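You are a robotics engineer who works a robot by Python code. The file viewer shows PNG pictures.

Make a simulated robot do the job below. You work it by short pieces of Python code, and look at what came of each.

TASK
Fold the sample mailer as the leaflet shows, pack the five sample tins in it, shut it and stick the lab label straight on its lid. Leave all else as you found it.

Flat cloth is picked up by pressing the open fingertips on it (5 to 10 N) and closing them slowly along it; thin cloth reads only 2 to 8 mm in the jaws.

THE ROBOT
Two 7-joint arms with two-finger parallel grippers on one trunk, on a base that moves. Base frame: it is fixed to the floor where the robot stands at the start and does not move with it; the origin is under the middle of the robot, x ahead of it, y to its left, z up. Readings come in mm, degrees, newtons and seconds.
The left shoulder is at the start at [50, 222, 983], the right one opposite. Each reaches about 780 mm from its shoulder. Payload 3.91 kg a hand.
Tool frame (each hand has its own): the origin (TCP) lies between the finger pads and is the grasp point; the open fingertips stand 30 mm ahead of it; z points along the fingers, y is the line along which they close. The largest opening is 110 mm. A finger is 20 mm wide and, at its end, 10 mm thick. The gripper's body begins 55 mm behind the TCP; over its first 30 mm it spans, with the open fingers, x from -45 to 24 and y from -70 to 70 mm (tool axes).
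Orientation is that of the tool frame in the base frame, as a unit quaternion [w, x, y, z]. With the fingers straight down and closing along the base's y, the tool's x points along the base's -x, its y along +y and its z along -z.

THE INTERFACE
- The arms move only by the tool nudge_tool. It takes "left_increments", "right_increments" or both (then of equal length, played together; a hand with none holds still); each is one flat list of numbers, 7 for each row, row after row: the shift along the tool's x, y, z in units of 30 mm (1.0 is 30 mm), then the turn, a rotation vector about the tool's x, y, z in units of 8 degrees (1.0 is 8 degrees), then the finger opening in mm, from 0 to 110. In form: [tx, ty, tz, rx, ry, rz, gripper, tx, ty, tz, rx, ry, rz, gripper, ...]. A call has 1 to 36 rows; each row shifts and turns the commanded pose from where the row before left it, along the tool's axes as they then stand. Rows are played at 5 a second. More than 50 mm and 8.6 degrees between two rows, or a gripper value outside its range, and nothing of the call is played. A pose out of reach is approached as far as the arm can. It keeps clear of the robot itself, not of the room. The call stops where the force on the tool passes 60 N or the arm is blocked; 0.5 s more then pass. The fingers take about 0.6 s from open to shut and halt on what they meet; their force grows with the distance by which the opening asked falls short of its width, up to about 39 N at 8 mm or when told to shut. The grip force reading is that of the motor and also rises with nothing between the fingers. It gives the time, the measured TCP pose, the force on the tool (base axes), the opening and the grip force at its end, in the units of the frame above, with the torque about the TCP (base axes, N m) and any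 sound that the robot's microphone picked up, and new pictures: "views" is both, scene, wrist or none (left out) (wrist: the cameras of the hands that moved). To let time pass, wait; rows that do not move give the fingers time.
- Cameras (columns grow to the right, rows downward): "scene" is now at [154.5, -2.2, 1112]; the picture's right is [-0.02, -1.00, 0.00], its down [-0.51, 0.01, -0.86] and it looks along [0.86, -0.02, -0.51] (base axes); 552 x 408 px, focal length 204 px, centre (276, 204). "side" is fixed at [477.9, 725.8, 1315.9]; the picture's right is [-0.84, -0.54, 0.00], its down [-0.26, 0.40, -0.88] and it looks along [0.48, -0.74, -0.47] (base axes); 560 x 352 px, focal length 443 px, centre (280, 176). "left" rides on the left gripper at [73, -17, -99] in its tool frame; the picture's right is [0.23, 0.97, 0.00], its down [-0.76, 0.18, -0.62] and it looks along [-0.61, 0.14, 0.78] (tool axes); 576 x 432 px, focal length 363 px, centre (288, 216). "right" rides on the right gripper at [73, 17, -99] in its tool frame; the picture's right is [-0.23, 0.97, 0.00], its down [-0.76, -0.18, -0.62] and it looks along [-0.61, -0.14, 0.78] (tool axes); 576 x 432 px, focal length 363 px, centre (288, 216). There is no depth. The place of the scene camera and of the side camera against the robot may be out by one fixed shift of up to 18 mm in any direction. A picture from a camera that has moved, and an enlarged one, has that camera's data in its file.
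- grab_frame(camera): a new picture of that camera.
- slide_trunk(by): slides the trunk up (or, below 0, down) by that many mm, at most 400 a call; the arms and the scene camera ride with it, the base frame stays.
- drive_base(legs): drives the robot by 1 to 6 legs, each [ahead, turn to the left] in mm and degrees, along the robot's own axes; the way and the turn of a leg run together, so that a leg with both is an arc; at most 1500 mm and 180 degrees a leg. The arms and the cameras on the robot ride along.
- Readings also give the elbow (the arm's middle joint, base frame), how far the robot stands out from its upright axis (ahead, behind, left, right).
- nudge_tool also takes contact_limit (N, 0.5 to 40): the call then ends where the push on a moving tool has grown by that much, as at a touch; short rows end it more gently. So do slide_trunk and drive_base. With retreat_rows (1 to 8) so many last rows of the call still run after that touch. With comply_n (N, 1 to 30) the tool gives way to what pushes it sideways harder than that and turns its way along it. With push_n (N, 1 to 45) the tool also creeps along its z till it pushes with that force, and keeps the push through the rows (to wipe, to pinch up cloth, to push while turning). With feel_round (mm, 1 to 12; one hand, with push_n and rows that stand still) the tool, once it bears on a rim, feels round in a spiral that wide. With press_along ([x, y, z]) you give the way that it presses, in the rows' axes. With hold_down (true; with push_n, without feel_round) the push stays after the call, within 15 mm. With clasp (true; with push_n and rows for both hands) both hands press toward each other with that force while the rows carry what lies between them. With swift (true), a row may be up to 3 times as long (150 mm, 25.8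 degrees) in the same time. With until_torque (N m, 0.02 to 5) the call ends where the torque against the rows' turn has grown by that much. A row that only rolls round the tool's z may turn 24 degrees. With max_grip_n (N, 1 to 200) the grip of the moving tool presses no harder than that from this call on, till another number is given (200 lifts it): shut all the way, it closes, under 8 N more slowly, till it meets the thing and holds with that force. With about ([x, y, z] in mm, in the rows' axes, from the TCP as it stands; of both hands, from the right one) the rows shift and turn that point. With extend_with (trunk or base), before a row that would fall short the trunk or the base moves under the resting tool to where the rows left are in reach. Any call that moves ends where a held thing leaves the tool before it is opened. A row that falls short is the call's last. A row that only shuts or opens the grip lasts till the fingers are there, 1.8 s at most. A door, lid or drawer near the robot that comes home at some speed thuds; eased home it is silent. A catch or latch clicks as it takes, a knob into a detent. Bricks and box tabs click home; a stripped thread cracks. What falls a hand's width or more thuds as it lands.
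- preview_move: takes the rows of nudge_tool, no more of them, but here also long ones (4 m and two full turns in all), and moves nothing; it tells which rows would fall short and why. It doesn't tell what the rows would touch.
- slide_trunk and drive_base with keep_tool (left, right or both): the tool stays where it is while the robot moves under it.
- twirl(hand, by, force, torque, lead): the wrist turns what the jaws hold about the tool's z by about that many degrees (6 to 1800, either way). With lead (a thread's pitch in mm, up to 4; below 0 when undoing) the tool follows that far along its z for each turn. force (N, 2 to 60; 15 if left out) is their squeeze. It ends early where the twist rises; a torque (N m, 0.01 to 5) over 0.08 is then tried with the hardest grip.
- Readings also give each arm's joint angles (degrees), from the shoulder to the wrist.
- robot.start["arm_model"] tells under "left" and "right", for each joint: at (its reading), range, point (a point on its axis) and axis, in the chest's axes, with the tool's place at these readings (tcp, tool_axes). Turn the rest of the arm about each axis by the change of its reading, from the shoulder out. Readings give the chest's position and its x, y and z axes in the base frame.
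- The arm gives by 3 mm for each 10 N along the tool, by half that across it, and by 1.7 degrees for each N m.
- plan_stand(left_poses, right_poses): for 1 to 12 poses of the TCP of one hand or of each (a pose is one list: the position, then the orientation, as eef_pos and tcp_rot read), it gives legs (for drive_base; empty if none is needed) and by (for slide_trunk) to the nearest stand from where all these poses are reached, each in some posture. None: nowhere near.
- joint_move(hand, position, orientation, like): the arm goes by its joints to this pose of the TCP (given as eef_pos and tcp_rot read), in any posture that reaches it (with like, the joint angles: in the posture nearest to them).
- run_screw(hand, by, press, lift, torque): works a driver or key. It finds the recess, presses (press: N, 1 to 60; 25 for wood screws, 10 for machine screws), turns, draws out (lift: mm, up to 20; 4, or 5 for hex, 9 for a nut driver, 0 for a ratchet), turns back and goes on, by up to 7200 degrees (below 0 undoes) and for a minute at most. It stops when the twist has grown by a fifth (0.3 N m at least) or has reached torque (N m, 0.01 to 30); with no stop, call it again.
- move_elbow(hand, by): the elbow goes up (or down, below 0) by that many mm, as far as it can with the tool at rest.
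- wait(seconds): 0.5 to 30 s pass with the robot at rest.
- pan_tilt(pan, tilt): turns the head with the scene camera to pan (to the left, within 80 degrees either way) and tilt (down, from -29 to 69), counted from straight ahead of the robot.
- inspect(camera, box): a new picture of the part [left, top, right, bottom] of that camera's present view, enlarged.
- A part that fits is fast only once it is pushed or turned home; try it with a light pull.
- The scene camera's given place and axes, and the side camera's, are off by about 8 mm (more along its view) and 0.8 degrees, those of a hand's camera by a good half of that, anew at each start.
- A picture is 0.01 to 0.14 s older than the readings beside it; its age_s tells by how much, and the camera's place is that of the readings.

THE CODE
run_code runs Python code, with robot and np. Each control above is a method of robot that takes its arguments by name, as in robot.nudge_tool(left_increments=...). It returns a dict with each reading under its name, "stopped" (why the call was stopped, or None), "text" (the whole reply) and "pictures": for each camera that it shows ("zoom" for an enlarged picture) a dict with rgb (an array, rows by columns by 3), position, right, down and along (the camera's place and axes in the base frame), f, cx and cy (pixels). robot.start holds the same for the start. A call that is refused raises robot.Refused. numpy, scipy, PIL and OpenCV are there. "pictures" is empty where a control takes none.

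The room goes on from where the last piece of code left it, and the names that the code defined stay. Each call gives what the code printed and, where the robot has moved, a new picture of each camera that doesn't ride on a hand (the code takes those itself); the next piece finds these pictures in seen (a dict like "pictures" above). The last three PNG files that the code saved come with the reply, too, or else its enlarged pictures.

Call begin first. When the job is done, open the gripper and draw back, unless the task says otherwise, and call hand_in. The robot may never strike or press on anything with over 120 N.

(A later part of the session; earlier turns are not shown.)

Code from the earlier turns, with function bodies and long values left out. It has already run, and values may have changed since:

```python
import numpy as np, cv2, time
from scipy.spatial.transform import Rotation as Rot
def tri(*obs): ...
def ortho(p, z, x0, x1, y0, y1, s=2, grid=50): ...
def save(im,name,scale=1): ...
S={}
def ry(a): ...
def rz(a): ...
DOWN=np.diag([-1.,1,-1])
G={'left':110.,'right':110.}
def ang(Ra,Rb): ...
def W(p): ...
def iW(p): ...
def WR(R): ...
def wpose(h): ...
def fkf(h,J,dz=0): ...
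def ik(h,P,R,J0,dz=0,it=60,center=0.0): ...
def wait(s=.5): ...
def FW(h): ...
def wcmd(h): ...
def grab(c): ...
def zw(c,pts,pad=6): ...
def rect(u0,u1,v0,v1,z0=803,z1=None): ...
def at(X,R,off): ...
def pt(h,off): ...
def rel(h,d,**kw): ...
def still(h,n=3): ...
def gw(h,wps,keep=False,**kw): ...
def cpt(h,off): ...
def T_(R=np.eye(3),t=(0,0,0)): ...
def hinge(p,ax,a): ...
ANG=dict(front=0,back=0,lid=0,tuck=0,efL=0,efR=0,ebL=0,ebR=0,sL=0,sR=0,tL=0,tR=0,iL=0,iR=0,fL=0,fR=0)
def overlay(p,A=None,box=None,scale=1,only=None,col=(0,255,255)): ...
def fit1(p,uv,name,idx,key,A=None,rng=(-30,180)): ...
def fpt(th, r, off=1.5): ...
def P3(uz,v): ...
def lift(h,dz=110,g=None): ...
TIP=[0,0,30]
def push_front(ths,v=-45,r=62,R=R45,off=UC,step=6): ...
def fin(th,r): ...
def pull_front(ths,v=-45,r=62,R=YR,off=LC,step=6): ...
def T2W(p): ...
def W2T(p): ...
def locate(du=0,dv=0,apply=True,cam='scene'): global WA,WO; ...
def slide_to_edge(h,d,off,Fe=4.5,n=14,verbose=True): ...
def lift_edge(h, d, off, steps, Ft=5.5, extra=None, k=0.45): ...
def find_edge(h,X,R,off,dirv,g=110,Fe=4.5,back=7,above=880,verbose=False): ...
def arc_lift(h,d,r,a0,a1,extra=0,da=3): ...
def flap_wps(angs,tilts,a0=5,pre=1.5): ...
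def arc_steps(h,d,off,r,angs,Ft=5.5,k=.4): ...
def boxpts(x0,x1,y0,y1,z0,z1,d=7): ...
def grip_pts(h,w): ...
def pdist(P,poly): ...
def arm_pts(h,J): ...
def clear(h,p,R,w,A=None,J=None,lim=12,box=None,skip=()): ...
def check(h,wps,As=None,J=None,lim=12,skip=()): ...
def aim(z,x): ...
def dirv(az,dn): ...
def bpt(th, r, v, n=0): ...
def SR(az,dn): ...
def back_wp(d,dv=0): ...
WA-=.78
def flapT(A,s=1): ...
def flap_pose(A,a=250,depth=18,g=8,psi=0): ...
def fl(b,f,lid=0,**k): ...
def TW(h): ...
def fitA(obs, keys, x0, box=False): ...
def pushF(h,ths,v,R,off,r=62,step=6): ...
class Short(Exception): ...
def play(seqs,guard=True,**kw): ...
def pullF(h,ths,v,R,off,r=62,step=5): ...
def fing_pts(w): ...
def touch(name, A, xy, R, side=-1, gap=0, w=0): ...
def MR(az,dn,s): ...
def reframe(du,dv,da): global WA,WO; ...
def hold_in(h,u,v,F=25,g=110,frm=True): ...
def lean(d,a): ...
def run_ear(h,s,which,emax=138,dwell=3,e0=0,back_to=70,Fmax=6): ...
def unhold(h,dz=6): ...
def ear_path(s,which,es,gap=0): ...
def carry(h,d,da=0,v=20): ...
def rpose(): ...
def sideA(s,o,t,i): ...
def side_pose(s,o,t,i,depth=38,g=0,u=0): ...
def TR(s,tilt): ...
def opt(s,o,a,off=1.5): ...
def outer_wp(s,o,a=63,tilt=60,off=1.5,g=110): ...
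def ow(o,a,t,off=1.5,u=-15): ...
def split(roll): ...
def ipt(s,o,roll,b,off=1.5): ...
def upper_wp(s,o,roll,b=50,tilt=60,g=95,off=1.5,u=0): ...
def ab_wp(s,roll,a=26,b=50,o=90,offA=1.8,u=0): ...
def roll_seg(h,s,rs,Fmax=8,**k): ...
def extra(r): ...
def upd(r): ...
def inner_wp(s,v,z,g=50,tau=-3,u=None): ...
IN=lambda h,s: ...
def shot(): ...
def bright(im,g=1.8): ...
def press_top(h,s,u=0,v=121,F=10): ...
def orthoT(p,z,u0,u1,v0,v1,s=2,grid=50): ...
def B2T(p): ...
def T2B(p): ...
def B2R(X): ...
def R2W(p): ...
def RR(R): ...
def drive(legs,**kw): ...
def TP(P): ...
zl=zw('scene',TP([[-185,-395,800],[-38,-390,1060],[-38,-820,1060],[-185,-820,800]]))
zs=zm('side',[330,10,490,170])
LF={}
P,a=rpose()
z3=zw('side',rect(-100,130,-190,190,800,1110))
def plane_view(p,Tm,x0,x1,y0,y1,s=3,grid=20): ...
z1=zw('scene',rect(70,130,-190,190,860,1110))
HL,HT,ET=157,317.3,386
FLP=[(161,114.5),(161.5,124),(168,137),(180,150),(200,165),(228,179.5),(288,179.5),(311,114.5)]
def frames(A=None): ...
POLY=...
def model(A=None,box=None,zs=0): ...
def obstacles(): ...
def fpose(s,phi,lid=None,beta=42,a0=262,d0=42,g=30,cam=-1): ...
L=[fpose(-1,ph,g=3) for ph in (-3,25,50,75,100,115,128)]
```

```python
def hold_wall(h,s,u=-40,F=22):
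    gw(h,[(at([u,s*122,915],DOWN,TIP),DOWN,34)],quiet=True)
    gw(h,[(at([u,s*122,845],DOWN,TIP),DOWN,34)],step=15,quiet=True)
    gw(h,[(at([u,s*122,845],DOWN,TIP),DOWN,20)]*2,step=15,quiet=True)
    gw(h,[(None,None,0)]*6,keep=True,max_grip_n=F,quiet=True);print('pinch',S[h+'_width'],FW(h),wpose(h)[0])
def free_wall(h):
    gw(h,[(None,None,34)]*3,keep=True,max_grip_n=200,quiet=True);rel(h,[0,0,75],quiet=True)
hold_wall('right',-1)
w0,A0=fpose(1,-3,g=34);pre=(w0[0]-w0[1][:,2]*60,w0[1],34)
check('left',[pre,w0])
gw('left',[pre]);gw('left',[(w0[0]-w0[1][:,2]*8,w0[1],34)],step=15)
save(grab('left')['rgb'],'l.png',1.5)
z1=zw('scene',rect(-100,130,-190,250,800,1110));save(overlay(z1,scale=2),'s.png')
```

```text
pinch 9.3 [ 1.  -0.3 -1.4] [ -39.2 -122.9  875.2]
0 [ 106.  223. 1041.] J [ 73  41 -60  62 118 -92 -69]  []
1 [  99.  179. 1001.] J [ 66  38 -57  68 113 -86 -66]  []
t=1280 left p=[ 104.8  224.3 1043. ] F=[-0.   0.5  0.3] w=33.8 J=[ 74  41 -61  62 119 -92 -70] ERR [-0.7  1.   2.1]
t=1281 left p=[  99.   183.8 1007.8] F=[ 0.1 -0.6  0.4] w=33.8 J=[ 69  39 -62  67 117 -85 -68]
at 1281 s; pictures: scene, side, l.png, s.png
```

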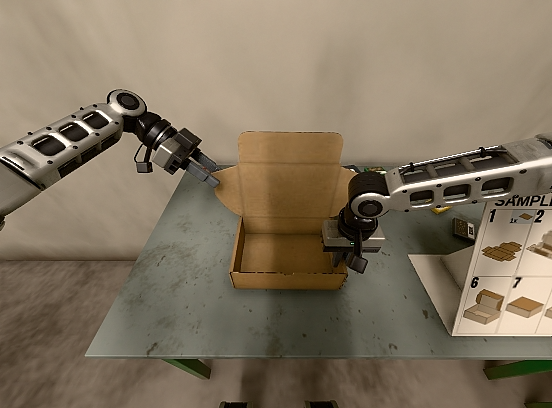

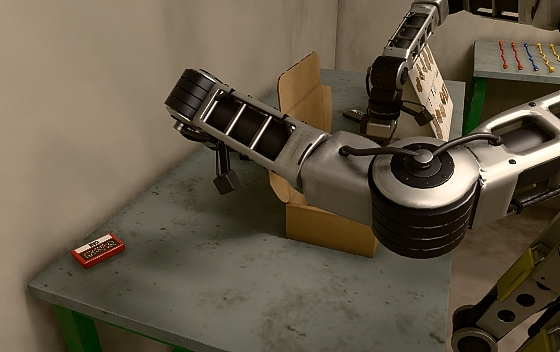

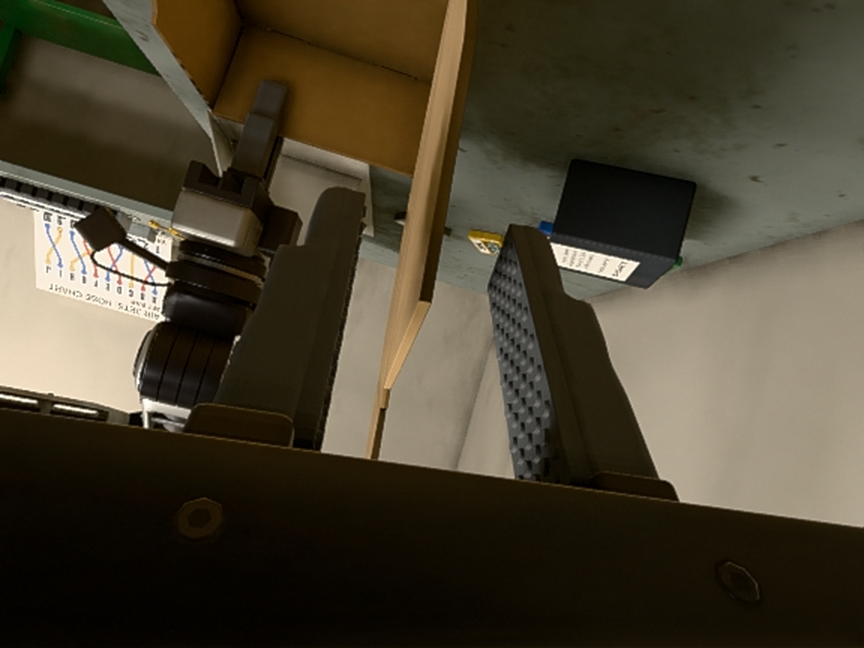

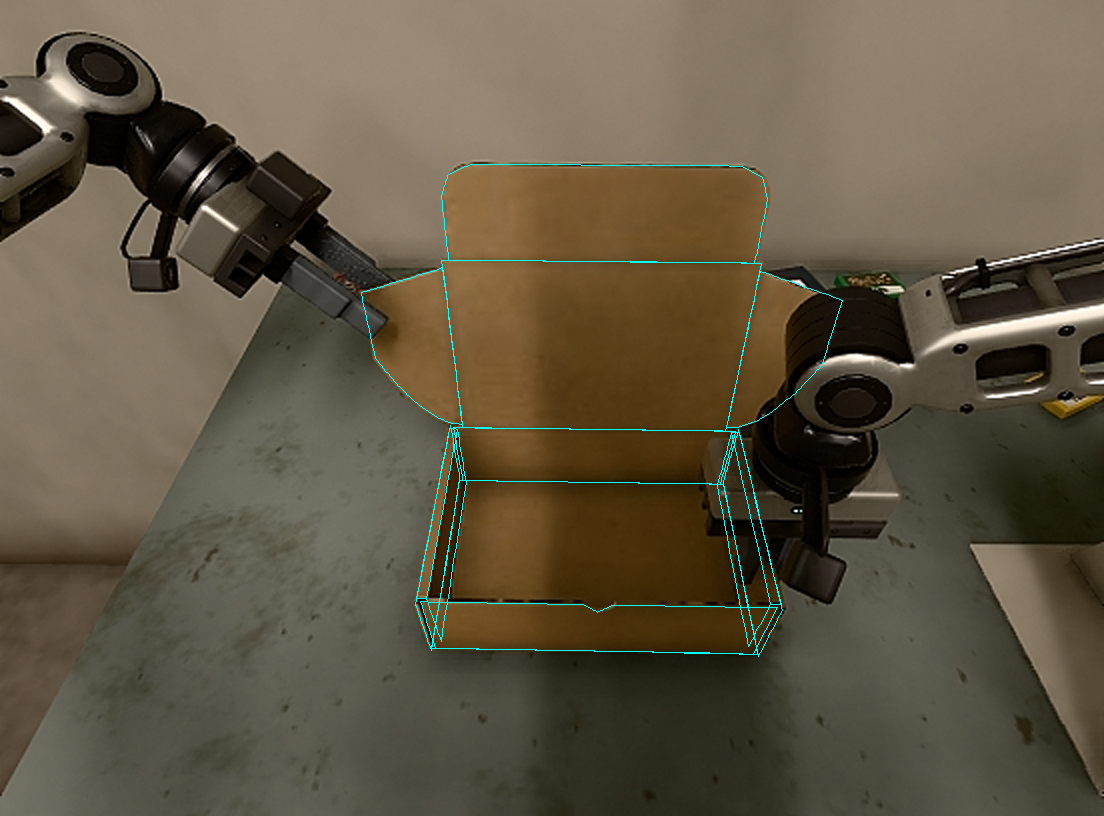

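```python
def htq(h,name,A,P0,ax):
    T=frames(A)[name];X=T[:3,:3]@np.array(P0,float)+T[:3,3];a=T[:3,:3]@np.array(ax,float)
    F=FW(h);M=TW(h);return float((M+np.cross((wpose(h)[0]-X)/1000,F))@a)
h='left'
gw(h,[w0],step=10,quiet=True);gw(h,[(None,None,8)]*3,keep=True,quiet=True)
gw(h,[(None,None,1)]*4,keep=True,quiet=True,max_grip_n=8);print(S['left_width'],S['left_grip_force'],FW(h))
def swing(h,s,seq,**k):
    for ph0,ph1,l0,l1 in seq:
        n=max(2,int(abs(ph1-ph0)/4)+1)
        L=[fpose(s,ph,lid=l,g=G[h],**k) for ph,l in zip(np.linspace(ph0,ph1,n+1)[1:],np.linspace(l0,l1,n+1)[1:])]
        gw(h,[l[0] for l in L],keep=True,quiet=True)
        f=still(h);print(ph1,f,np.round(TW(h),2),'hinge tq %.3f'%htq(h,'lid',L[-1][1],[260,s*114.5,0],[s,0,0]),S[h+'_width'],np.round(S[h+'_joint angles']),'other',FW('right' if h=='left' else 'left'))
swing(h,1,[(-3,20,-7,-8),(20,45,-8,-10),(45,75,-10,-12)])
save(grab('left')['rgb'],'l.png',1.5)
z1=zw('scene',rect(-100,130,-190,250,800,1110));save(overlay(z1,dict(fL=75,lid=-12),scale=2),'s.png')
```

```text
2.7 9.6 [-0.   0.3 -0.4]
20 [-0.3 -1.7  0.8] [-0.1  0.  -0.1] hinge tq -0.057 2.9 [ 65.  51. -64.  92. 107. -63. -38.] other [-0.4 -0.1  0.6]
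45 [-1.3 -0.4  0.3] [-0.1  0.  -0.1] hinge tq -0.081 2.9 [ 69.  56. -71. 112.  80. -54.  10.] other [0.4 0.3 0.8]
75 [-1.9 -0.8  2.2] [-0.   0.1 -0.1] hinge tq -0.065 2.9 [ 73.  45. -75. 120.  52. -76.  60.] other [0.9 1.1 0.5]
at 1291 s; pictures: scene, side, l.png, s.png
```

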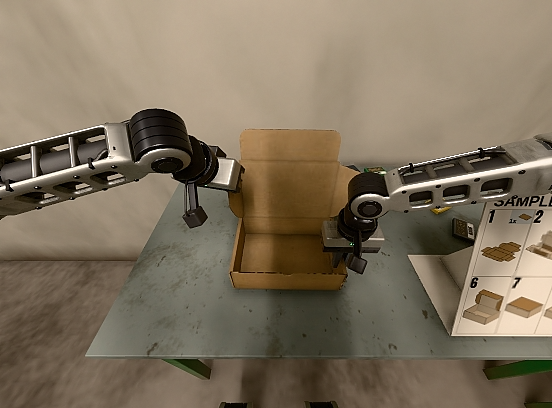

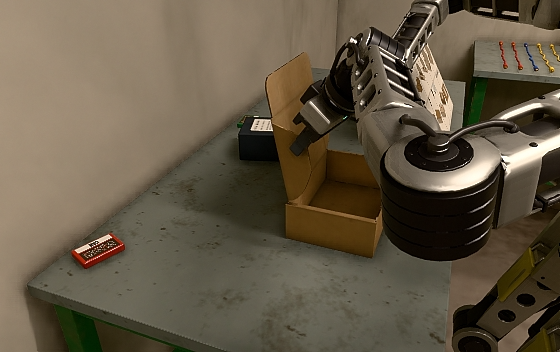

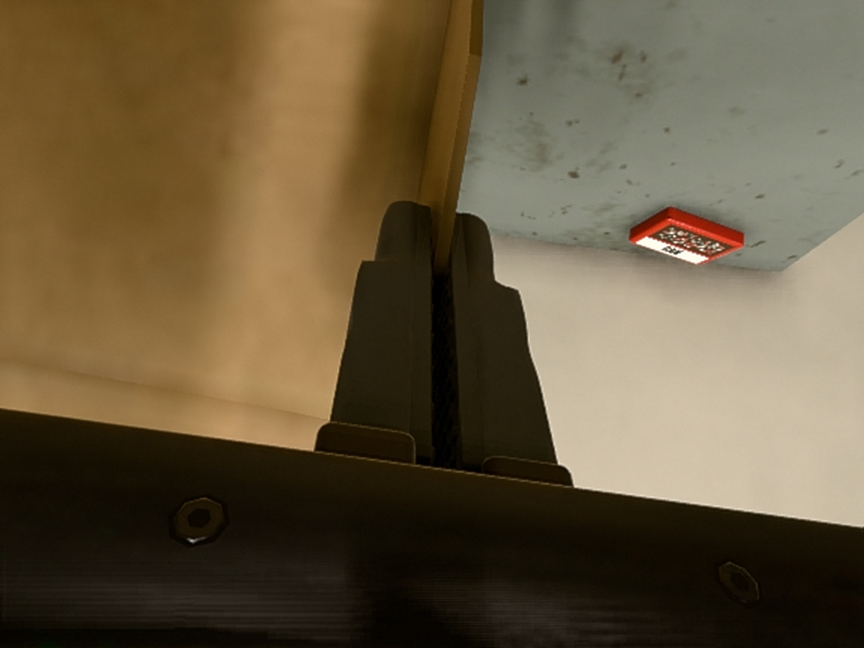

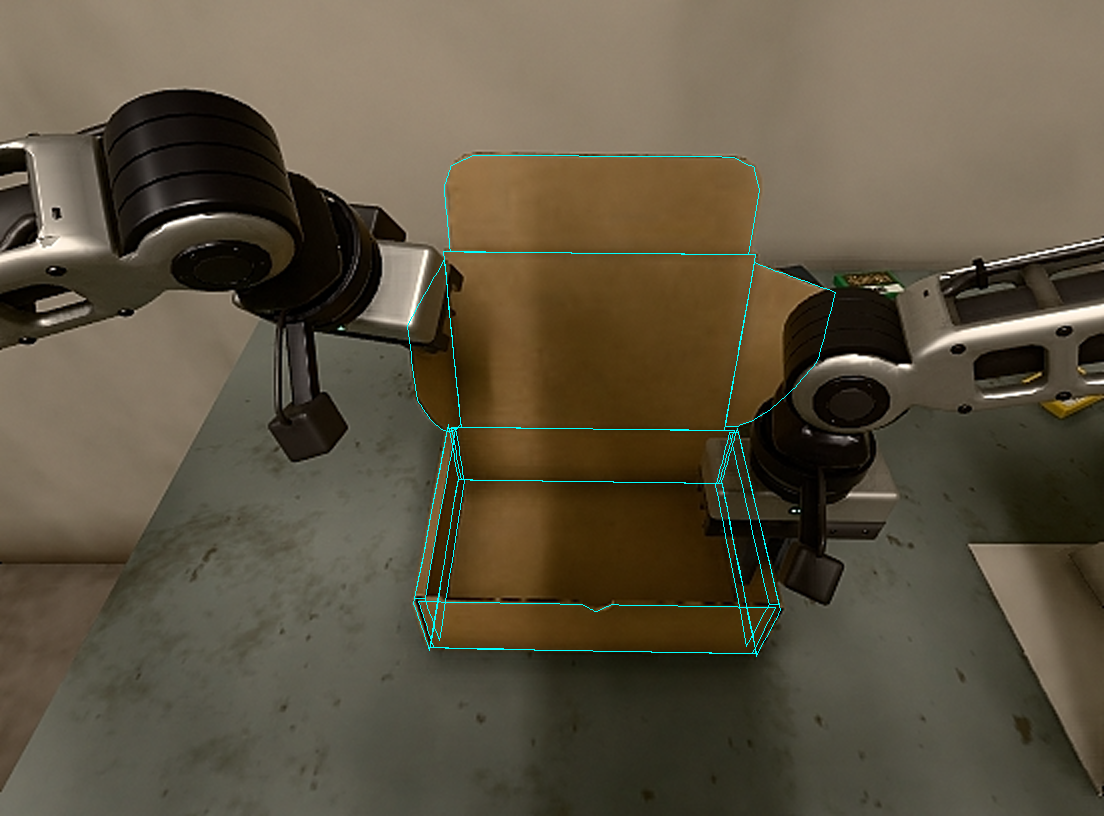

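```python
ANG['lid']=-12
swing(h,1,[(75,100,-12,-12),(100,122,-12,-12)])
wait(3)
swing(h,1,[(122,105,-12,-12),(105,90,-12,-12)])
gw(h,[(None,None,30)]*4,keep=True,quiet=True,max_grip_n=200);wait(1)
p=grab('left');save(overlay(p,dict(fL=90),scale=2,only=['fL','lid','tuck']),'l.png')
```

```text
100 [-0.3 -0.2  3.5] [-0.  -0.1 -0.1] hinge tq -0.084 2.9 [  76.   28.  -79.  115.   43. -101.   86.] other [0.9 1.2 0.7]
122 [-0.9 -2.1  4.2] [-0.  -0.  -0.1] hinge tq -0.048 2.9 [  84.   14.  -87.  100.   50. -112.  106.] other [1.9 2.  0.2]
105 [-0.2 -1.   0.1] [-0.  -0.  -0.1] hinge tq -0.060 2.7 [ 87.  25. -90. 112.  52. -98.  97.] other [1.1 0.9 0.8]
90 [-0.8 -3.   1. ] [-0.1  0.  -0.1] hinge tq 0.065 2.9 [ 86.  36. -89. 119.  51. -86.  83.] other [0.6 2.8 1.6]
at 1305 s; pictures: scene, side, l.png
```

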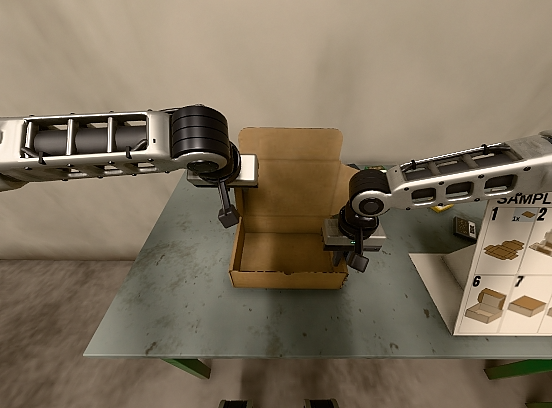

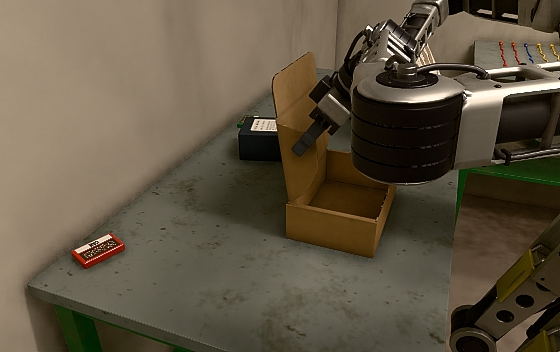

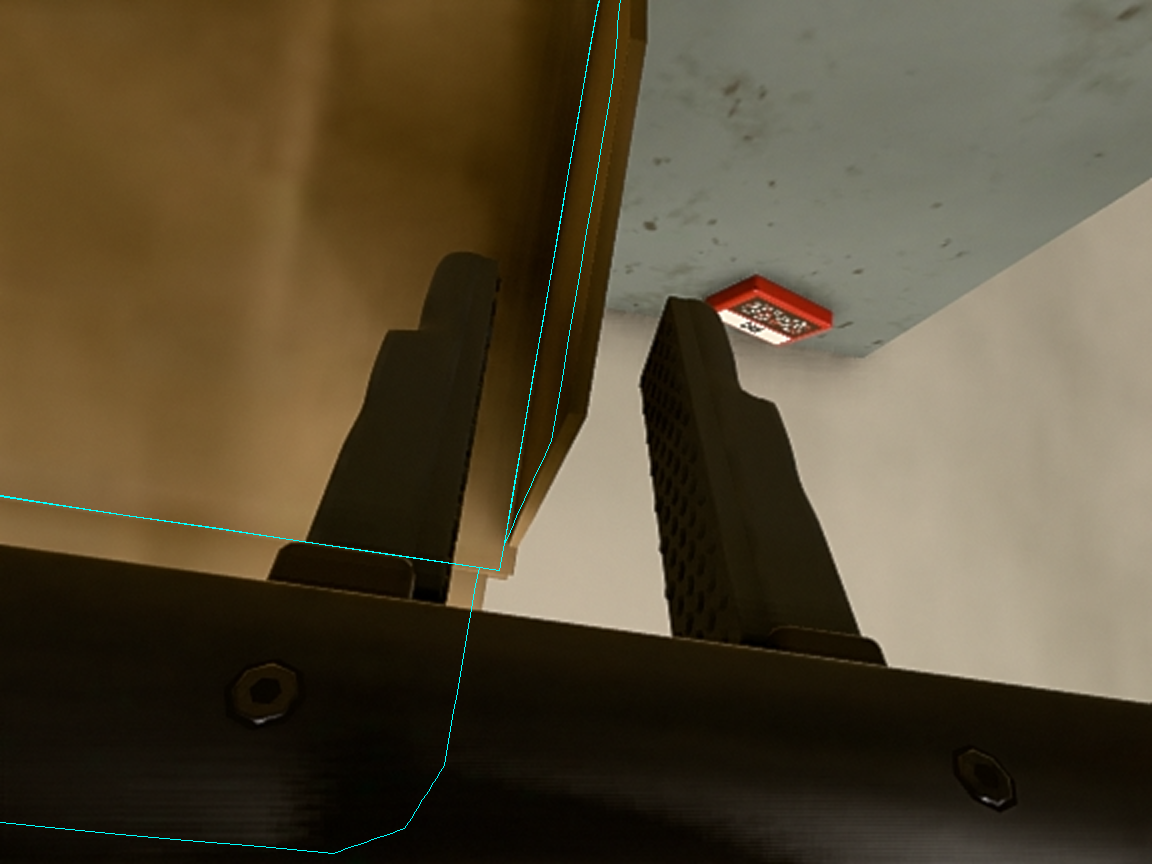

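```python
ANG['fL']=88
p,R=wcmd('left');gw('left',[(p-R[:,2]*60,R,30)],quiet=True)
gw('left',[(at([-70,135,960],DOWN,TIP),DOWN,34)],quiet=True)
check('left',[(at([-58,122,z_],DOWN,TIP),DOWN,34) for z_ in (915,880,845)],skip=('sL','tL','iL'),lim=20)
free_wall('right')
hold_wall('left',1,u=-58)
w0,A0=fpose(-1,0,g=34,beta=64,a0=270,d0=45);pre=(w0[0]-w0[1][:,2]*55,w0[1],34)
mid=(np.array([-10,-190,1060.]),rz(30)@ry(-10)@DOWN,34)
check('right',[mid,pre,w0],lim=25)
L=[fpose(-1,ph,g=3,beta=b,a0=a0,d0=d0) for ph,b,a0,d0 in ((0,64,270,45),(25,64,270,45),(50,64,270,45),(70,64,270,45),(70,42,262,42),(100,42,262,42),(123,42,262,42))]
check('right',[l[0] for l in L],[l[1] for l in L],skip=('fR',),lim=20)
```

```text
0 [-58. 122. 945.] J [ 86  37 -95 116  83 -85  79]  []
1 [-58. 122. 910.] J [ 81  36 -97 115  78 -82  79]  ['fing-front 12']
2 [-58. 122. 875.] J [ 75  35 -96 112  73 -81  78]  ['fing-front 12', 'wrist-fL 19']
pinch 8.9 [ 0.4  0.5 -0.3] [-58.9 121.5 875.8]
0 [ -10. -190. 1060.] J [105  58 -94 118  95 -85  31]  []
1 [ 119. -197. 1063.] J [ 91  37 -82  58 115 -97 -61]  []
2 [ 109. -173. 1015.] J [ 84  38 -79  65 111 -92 -58]  ['fing-fR 15']
0 [ 109. -173. 1015.] J [ 86  38 -83  65 113 -90 -59]  []
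1 [  85. -167. 1020.] J [ 85  47 -80  86 104 -81 -24]  []
2 [  65. -152. 1024.] J [ 87  49 -82 100  93 -78  13]  []
3 [  55. -134. 1026.] J [ 91  45 -87 105  85 -80  42]  []
4 [  47. -136. 1012.] J [ 80  56 -83 123  58 -66  54]  []
5 [  44. -103. 1013.] J [ 91  36 -95 119  52 -91  95]  []
6 [  53.  -79. 1011.] J [ 102   17 -108  104   67  -97  117]  []
at 1315 s; pictures: scene, side
```

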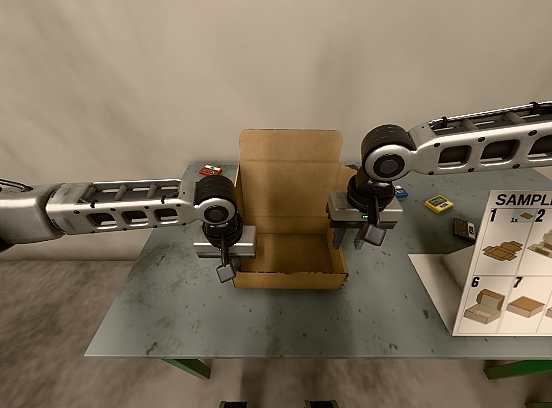

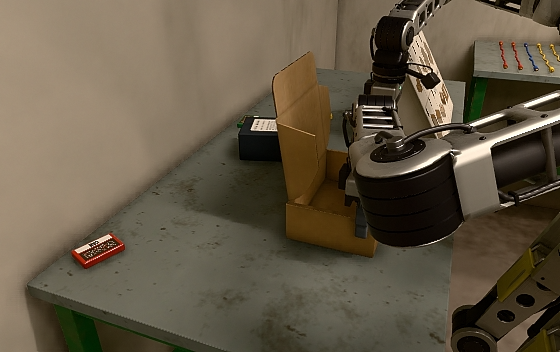

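```python
def arm_pts(h,J):
    P,R,pts,_=fkf(h,J);s_,a,b=iW(pts[1]),iW(pts[3]),iW(pts[5]);return np.vstack([np.linspace(a,b,14),np.linspace(s_,a,12)])
def dense(h,wps,A=None,lim=12,skip=(),J=None,p0=None,verbose=False):
    J=np.array(S[h+'_joint angles']) if J is None else J
    p,R=wcmd(h) if p0 is None else p0;g=G[h];worst={}
    for k,w in enumerate(wps):
        p1=np.array(w[0],float);R1=w[1];g=w[2] if len(w)>2 and w[2] is not None else g
        n=max(1,int(np.ceil(max(np.linalg.norm(p1-p)/20,ang(R,R1)/8))));rv=Rot.from_matrix(R.T@R1).as_rotvec()
        for t in np.linspace(0,1,n+1)[1:]:
            pp=p+t*(p1-p);RR_=R@Rot.from_rotvec(t*rv).as_matrix()
            J,e,a,_=ik(h,W(pp),WR(RR_),J,center=.05,it=25)
            if e>2 or a>1: worst[(k,'IK')]=max(worst.get((k,'IK'),0),round(e))
            for c in clear(h,pp,RR_,g,A,J,lim,skip=skip):
                nm,d=c.rsplit(' ',1);worst[(k,nm)]=min(worst.get((k,nm),999),float(d))
        p,R=p1,R1
        if verbose: print(k,np.round(p1),np.round(J))
    print('dense',h,worst,'J',np.round(J));return J
mid=(np.array([-20,-190,1060.]),rz(15)@DOWN,34);mid2=(pre[0]+[-45,-12,22],rz(-15)@pre[1],34)
dense('right',[mid,mid2,pre],lim=20)
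```

```text
dense right {} J [ 91.  37. -81.  58. 114. -98. -61.]
at 1315 s; pictures: none, as the robot has not moved
```

```python
gw('right',[mid,mid2,pre])
print(np.round(B2T(S['right_elbow'])),clear('right',*wpose('right'),34,None,np.array(S['right_joint angles']),40))
gw('right',[(w0[0]-w0[1][:,2]*22,w0[1],34)],step=15)
save(overlay(grab('right'),scale=2,only=['fR','lid','tuck']),'r.png')
```

```text
t=1319 right p=[ 120.  -197.2 1060.7] F=[ 0.6 -0.7  0. ] w=34.3 J=[ 98  37 -95  57 124 -94 -64] ERR [ 1.  -0.4 -2.3]
[-135. -431. 1208.] ['fing-fR 31']
t=1320 right p=[ 113.4 -182.5 1034.9] F=[-0.4 -0.1 -0.7] w=34.3 J=[ 96  38 -96  62 124 -89 -63]
at 1320 s; pictures: scene, side, r.png
```

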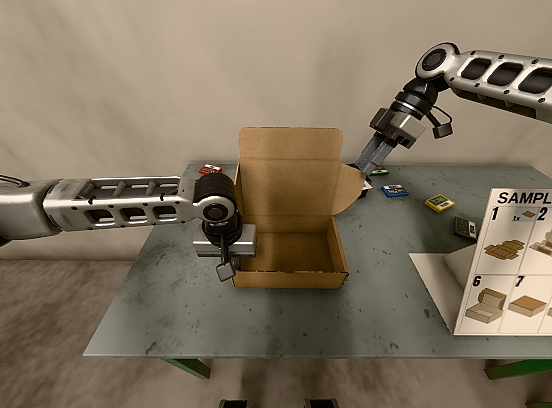

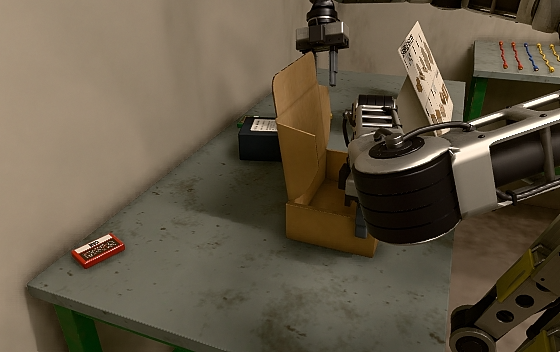

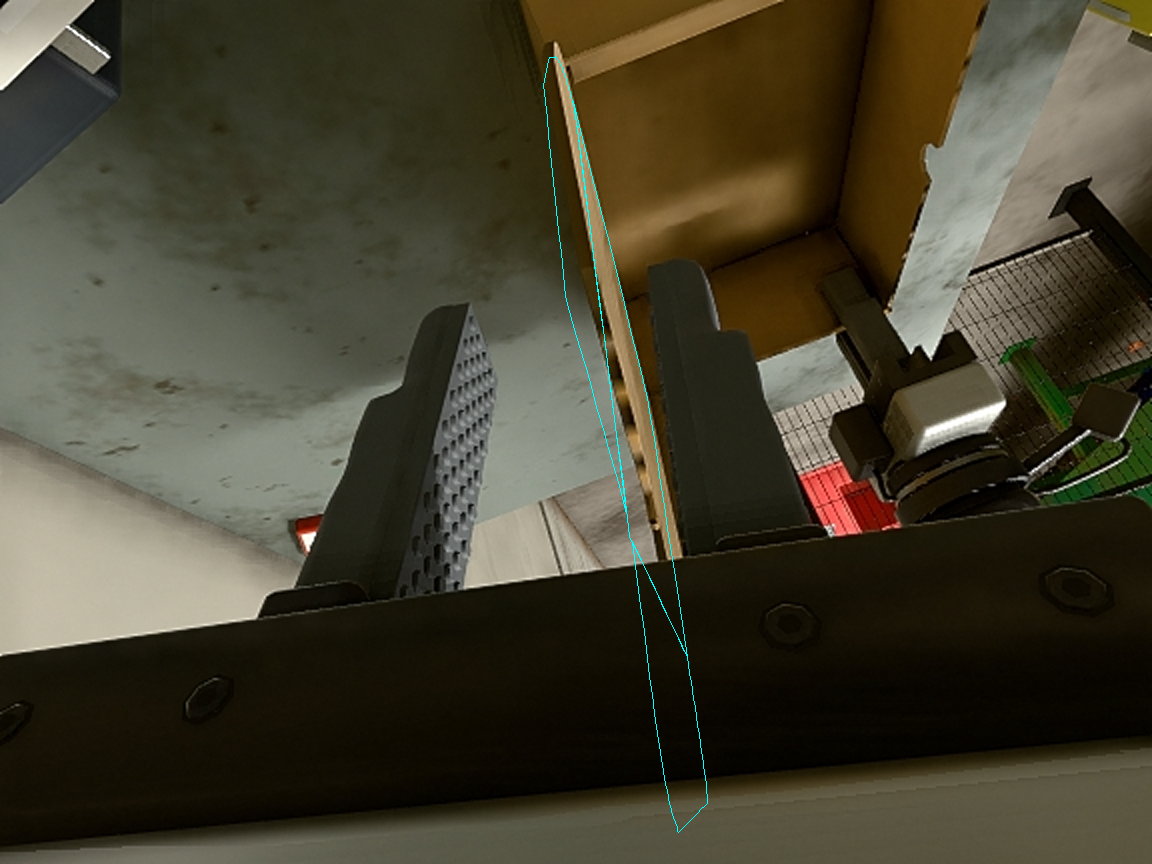

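```python
h='right';K1=dict(beta=64,a0=268,d0=44)
w0,_=fpose(-1,3,lid=-11,g=34,**K1)
gw(h,[w0],step=10,quiet=True);gw(h,[(None,None,8)]*3,keep=True,quiet=True)
gw(h,[(None,None,1)]*4,keep=True,quiet=True,max_grip_n=8);print(S[h+'_width'],S[h+'_grip_force'],FW(h))
swing(h,-1,[(3,25,-11,-12),(25,50,-12,-12),(50,72,-12,-12)],**K1)
print(np.round(B2T(S['right_elbow'])),clear('right',*wpose('right'),3,dict(fR=72),np.array(S['right_joint angles']),20))
gw(h,[(None,None,7)]*3,keep=True,quiet=True)
gw(h,[fpose(-1,72,g=7,beta=b,a0=a0,d0=d0)[0] for b,a0,d0 in((57,266,43.5),(50,264,43),(42,262,42))],keep=True,quiet=True,astep=3)
gw(h,[(None,None,1)]*4,keep=True,quiet=True);print(S[h+'_width'],S[h+'_grip_force'],FW(h))
save(overlay(grab('right'),dict(fR=72),scale=2,only=['fR','lid','tuck']),'r.png')
```

```text
2.5 8.9 [ 0.6 -0.1  2.6]
25 [ 0.5 -1.3  1. ] [ 0.  -0.1  0.1] hinge tq -0.121 2.4 [  99.   47. -101.   86.  116.  -72.  -27.] other [-0.3  0.9 -0.4]
50 [ 0.5 -1.6  0.5] [-0.  -0.   0.1] hinge tq -0.191 2.4 [ 106.   48. -107.  100.  103.  -65.   11.] other [-0.3  0.7 -0.7]
72 [-0.4 -0.5 -0.1] [-0.  -0.   0.1] hinge tq -0.112 2.4 [ 109.   43. -110.  105.   94.  -66.   45.] other [-0.   0.4  0.5]
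[-160. -456. 1248.] ['fing-fR -1']
2.9 15.3 [-1.9  3.4  0.8]
at 1335 s; pictures: scene, side, r.png
```

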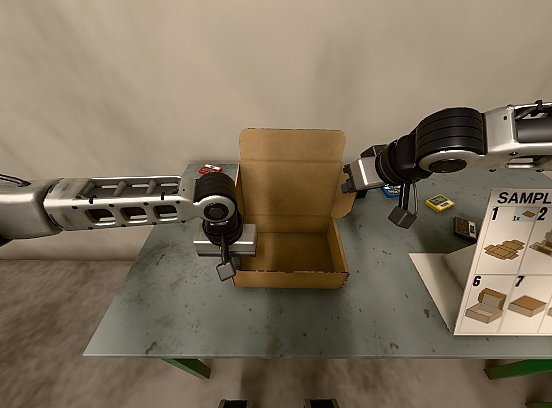

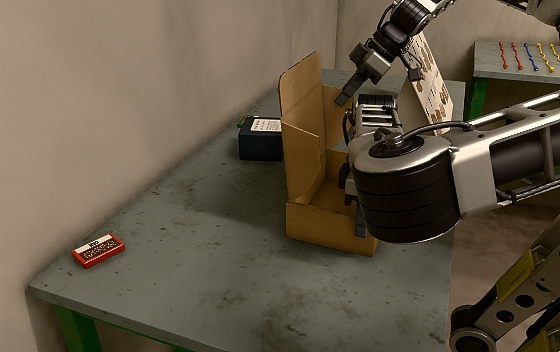

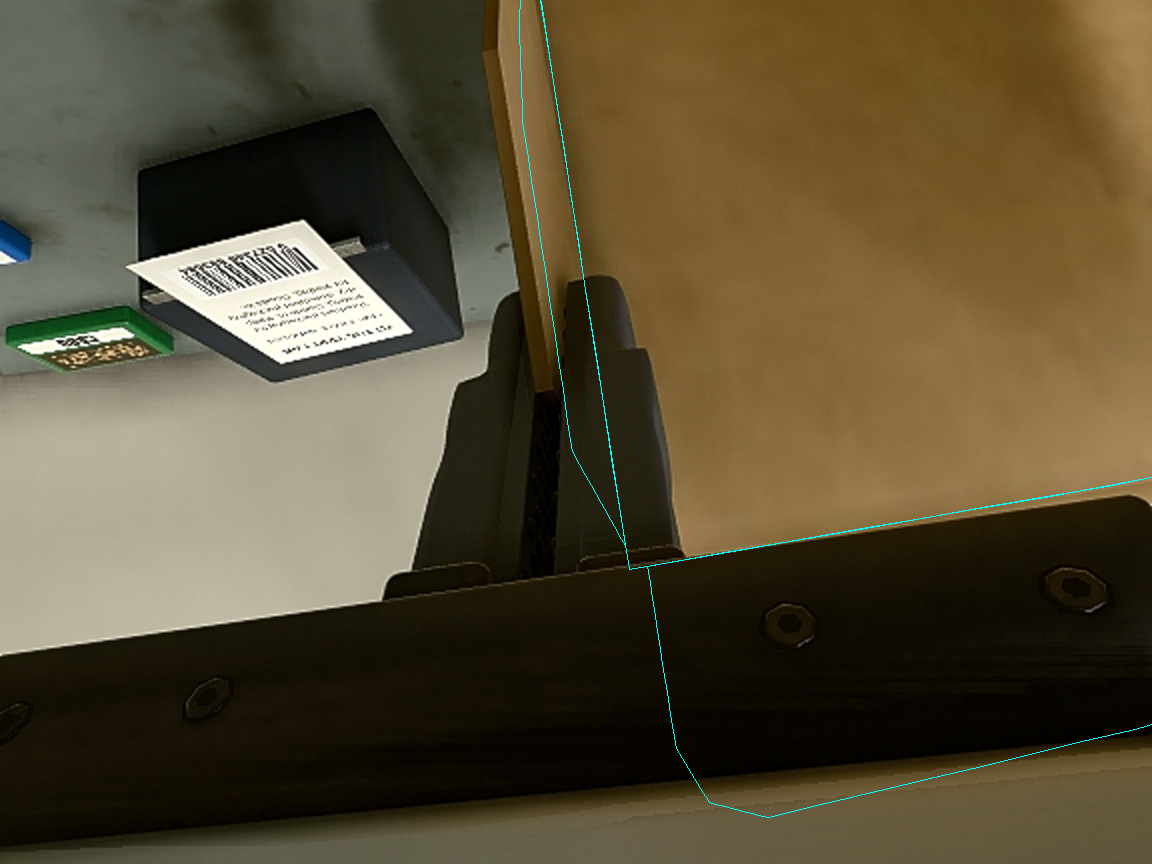

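```python
ANG['fR']=72
z3=zw('side',rect(-20,150,-150,150,860,1110));
a=overlay(z3,dict(lid=-12),scale=1.5,only=['lid','tuck','fL']);b=overlay(z3,dict(lid=-7),scale=1.5,only=['lid','tuck','fL'])
save(np.hstack([a[:,150:700],b[:,150:700]]),'sd.png')
z1=zw('scene',rect(-100,130,-190,190,800,1110));save(overlay(z1,dict(lid=-7),scale=2),'s.png')
```

```text
at 1335 s; pictures: sd.png, s.png
```

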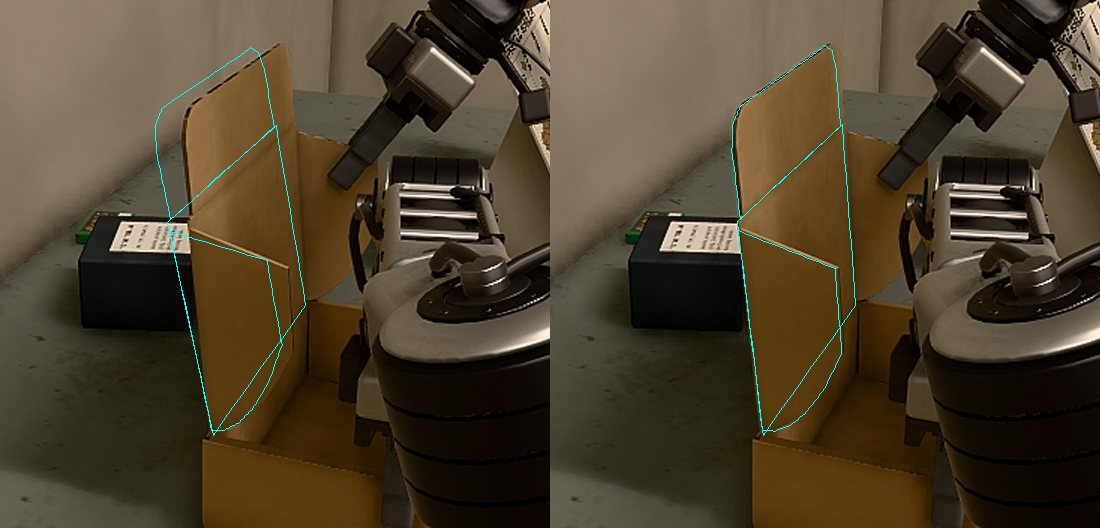

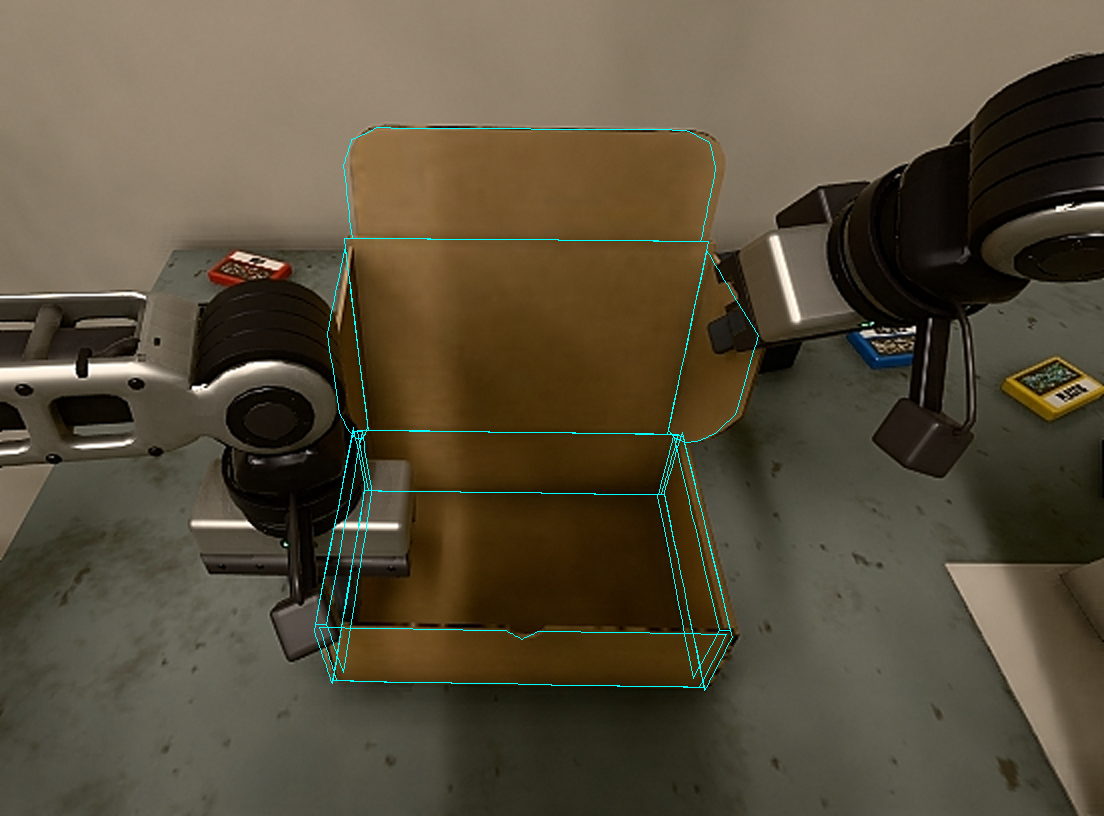

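```python
reframe(0,-2,0);ANG['lid']=-6.5;ANG['fR']=71
def attach(h,name):
    p,R=wcmd(h);return np.linalg.inv(frames()[name])@T_(R,p)
def apose(name,Trel,A):
    M=frames(A)[name]@Trel;return (M[:3,3],M[:3,:3])
def swing2(h,name,Trel,goal,P0,ax,ddeg=4,chk=False,skip=None,lim=10):
    A0=dict(ANG);n=max(2,int(max(abs(goal[k]-A0[k]) for k in goal)/ddeg)+1)
    As=[{k:A0[k]+t*(goal[k]-A0[k]) for k in goal} for t in np.linspace(0,1,n+1)[1:]]
    wps=[apose(name,Trel,A) for A in As]
    if chk: return check(h,wps[::-3][::-1],As[::-3][::-1],skip=skip or (name,),lim=lim)
    gw(h,wps,keep=True,quiet=True);ANG.update(goal)
    f=still(h);print(goal,f,np.round(TW(h),2),'tq %.3f'%htq(h,'lid',ANG,P0,ax),S[h+'_width'],np.round(S[h+'_joint angles']),'other',FW('right' if h=='left' else 'left'))
Tr=attach(h,'fR');print(np.round(Tr@[0,0,30,1]))
swing2(h,'fR',Tr,dict(fR=123,lid=-12),None,None,chk=True)
```

```text
[ 265. -146.   -1.    1.]
0 [  46. -126. 1013.] J [ 91  51 -94 124  56 -70  71]  []
1 [  48. -116. 1014.] J [ 90  44 -92 121  55 -81  83]  []
2 [  51. -106. 1014.] J [ 94  36 -96 117  58 -88  95]  []
3 [  57.  -96. 1015.] J [ 100   28 -102  110   64  -91  106]  []
4 [  64.  -87. 1014.] J [ 103   20 -107  101   72  -94  114]  ['body-tuck 8']
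at 1335 s; pictures: none, as the robot has not moved
```

```python
PR,AR=[260,-114.5,0],[-1,0,0]
swing2(h,'fR',Tr,dict(fR=98,lid=-11),PR,AR)
swing2(h,'fR',Tr,dict(fR=123,lid=-13),PR,AR)
wait(3)
swing2(h,'fR',Tr,dict(fR=90,lid=-14),PR,AR)
gw(h,[(None,None,30)]*4,keep=True,quiet=True,max_grip_n=200);wait(1)
save(overlay(grab('right'),scale=2,only=['fR','lid','tuck']),'r.png')
p,R=wcmd(h);gw(h,[(p-R[:,2]*70,R,30)],quiet=True)
z3=zw('side',rect(-20,150,-150,150,860,1110));save(overlay(z3,scale=1.5,only=['lid','tuck','fL','fR']),'sd.png')
z1=zw('scene',rect(-100,130,-190,190,800,1110));save(overlay(z1,scale=2),'s.png')
```

```text
{'fR': 98, 'lid': -11} [-1.6  1.4  0.2] [-0.2  0.2  0.2] tq -0.123 2.9 [ 108.   35. -111.  116.   65.  -76.   96.] other [ 2.6 -2.1  0.9]
{'fR': 123, 'lid': -13} [ 0.3  1.2 -0.5] [-0.1  0.1  0.1] tq -0.039 2.7 [ 106.   19. -110.  100.   75.  -91.  113.] other [ 1.1 -0.7  1. ]
{'fR': 90, 'lid': -14} [-0.2  2.5 -0.3] [-0.2  0.1  0.1] tq 0.044 2.7 [ 107.   40. -110.  115.   69.  -70.   83.] other [ 1.1 -2.   1.4]
at 1349 s; pictures: scene, side, r.png, sd.png, s.png
```

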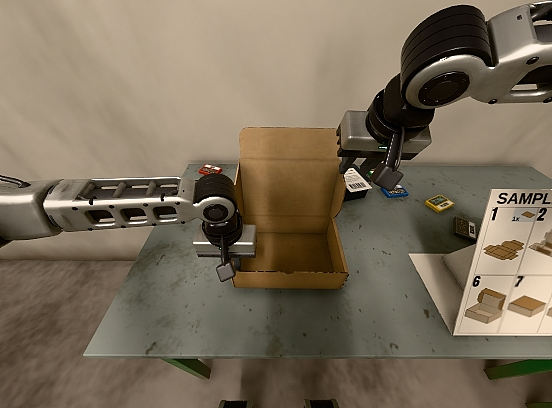

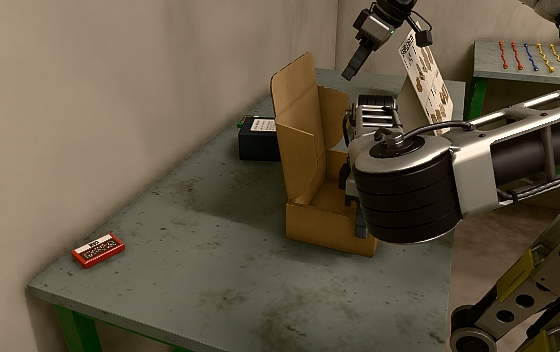

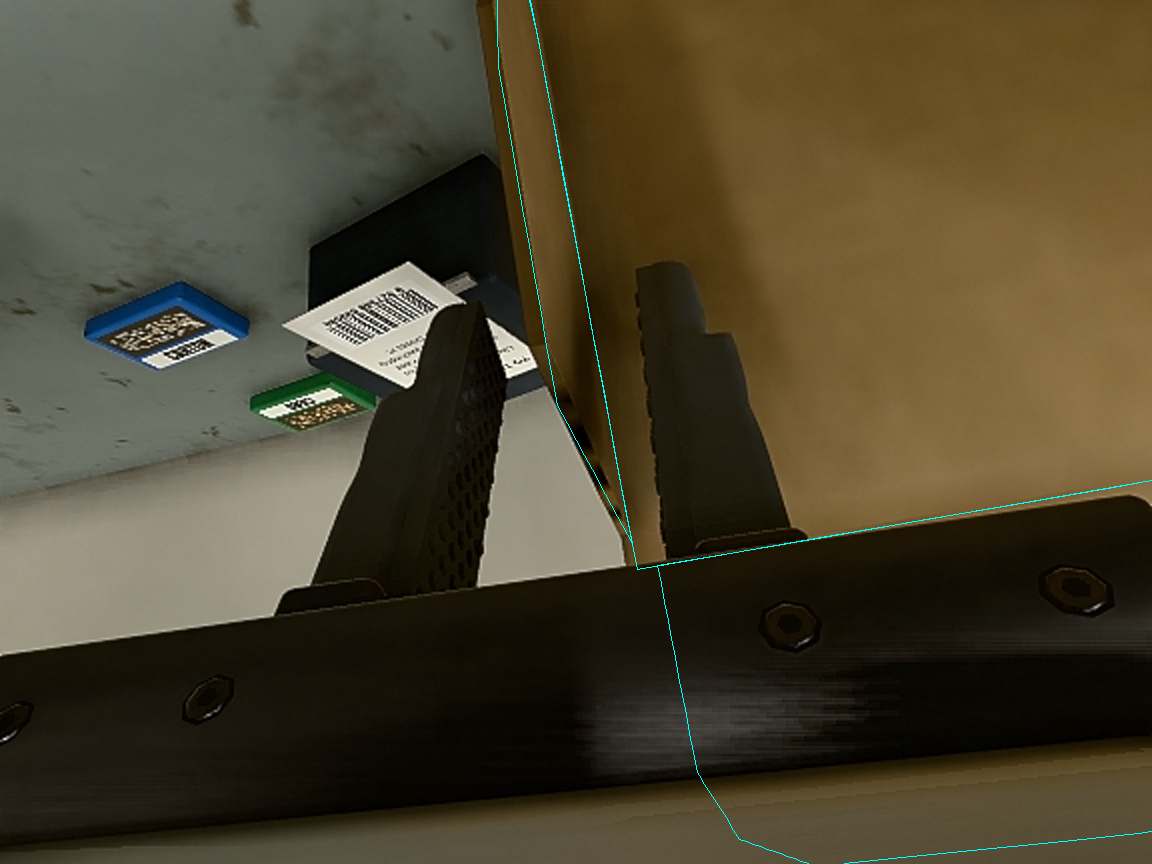

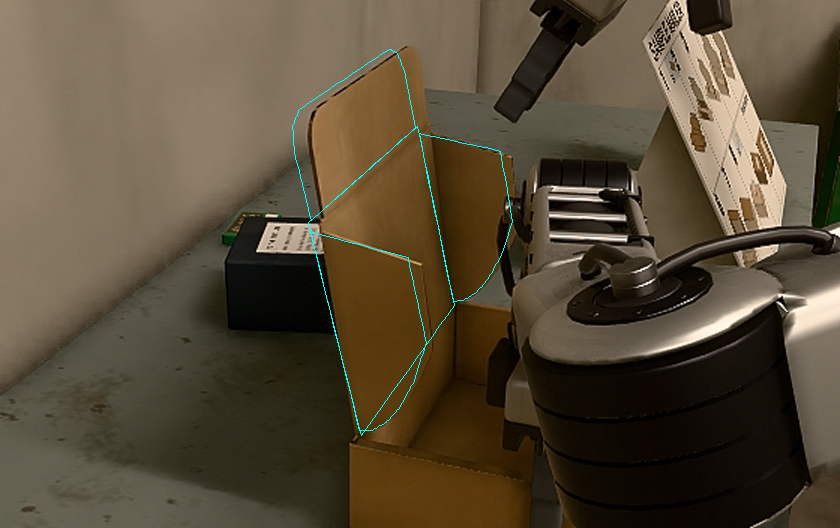

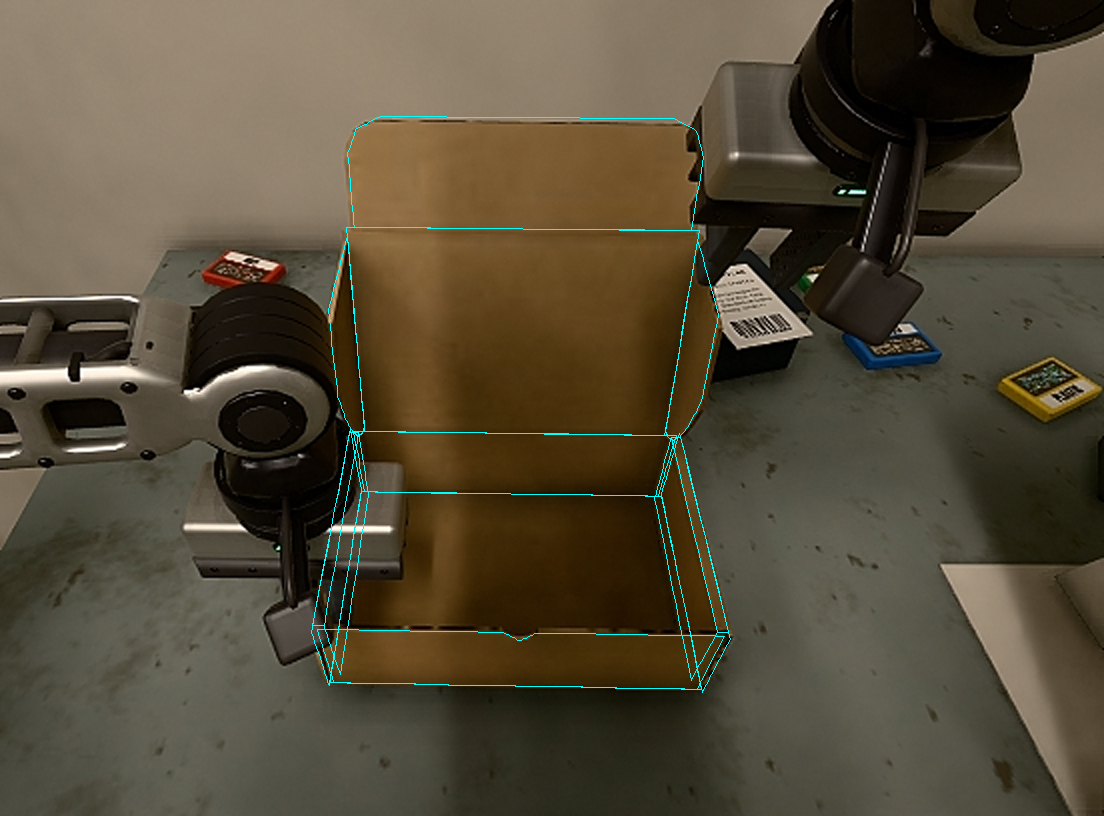

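```python
ANG.update(lid=-11,fR=89,fL=88,tuck=0)
def tpose(A,gam=30,y0=-35,dep=22,g=30,s=-1):
    T=frames(A)['tuck'];b=np.radians(gam)
    R=T[:3,:3]@aim([-np.cos(b),-s*np.sin(b),0],[-np.sin(b),s*np.cos(b),0])
    X=T[:3,:3]@[ET-dep,y0,0]+T[:3,3]
    return (at(X,R,TIP),R,g)
As=[dict(lid=l,tuck=t) for l,t in((-11,0),(-11,20),(-14,40),(-20,60),(-26,80),(-32,100),(-38,122),(-30,88))]
for gam in (30,):
    check('right',[tpose(A,gam,g=3) for A in As],As,skip=('tuck',),lim=20)
w0=tpose({},g=36);pre=(w0[0]-w0[1][:,2]*50,w0[1],36)
mid=(np.array([30,-130,1150.]),rz(35)@ry(-25)@DOWN,36)
dense('right',[mid,pre],lim=20,verbose=True)
```

```text
0 [ 124.  -50. 1106.] J [ 94  21 -78  56 115 -92 -48]  []
1 [  99.  -50. 1107.] J [ 91  34 -75  86 101 -77 -40]  []
2 [  86.  -50. 1098.] J [ 88  41 -75 103  84 -65 -34]  []
3 [  88.  -50. 1084.] J [ 82  45 -75 112  66 -58 -29]  []
4 [  91.  -50. 1064.] J [ 73  47 -74 118  42 -51 -24]  []
5 [  97.  -50. 1041.] J [ 60  46 -71 119  16 -45 -20]  []
6 [ 106.  -50. 1012.] J [ 43  43 -64 114 -18 -34 -13]  ['body-fR 15', 'arm-leaf 34']
7 [  98.  -50. 1055.] J [ 69  46 -73 118  35 -49 -23]  []
0 [  30. -130. 1150.] [111.  50. -88. 111.  98. -80.  29.]
1 [ 132.  -75. 1149.] [ 98.  20. -76.  48. 116. -99. -50.]
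dense right {(1, 'fing-tuck'): 11.0} J [ 98.  20. -76.  48. 116. -99. -50.]
at 1349 s; pictures: none, as the robot has not moved
```

```python
mid2=(pre[0]+[-35,-15,20],pre[1],36)
dense('right',[mid,mid2,pre],lim=20)
gw('right',[mid,mid2,pre]);gw('right',[(w0[0]-w0[1][:,2]*24,w0[1],36)],step=15)
save(overlay(grab('right'),scale=2,only=['fR','fL','lid','tuck']),'r.png')
```

```text
dense right {(2, 'fing-tuck'): 20.0} J [ 98.  20. -76.  48. 116. -99. -51.]
t=1353 right p=[ 133.   -76.7 1149.8] F=[-0.2  0.3 -0.7] w=35.8 J=[102  20 -85  47 124 -97 -53] ERR [ 1.1 -1.7  0.8]
t=1354 right p=[ 127.9  -62.  1126.1] F=[0.2 0.4 0.6] w=35.8 J=[100  22 -87  53 124 -92 -50]
at 1354 s; pictures: scene, side, r.png
```

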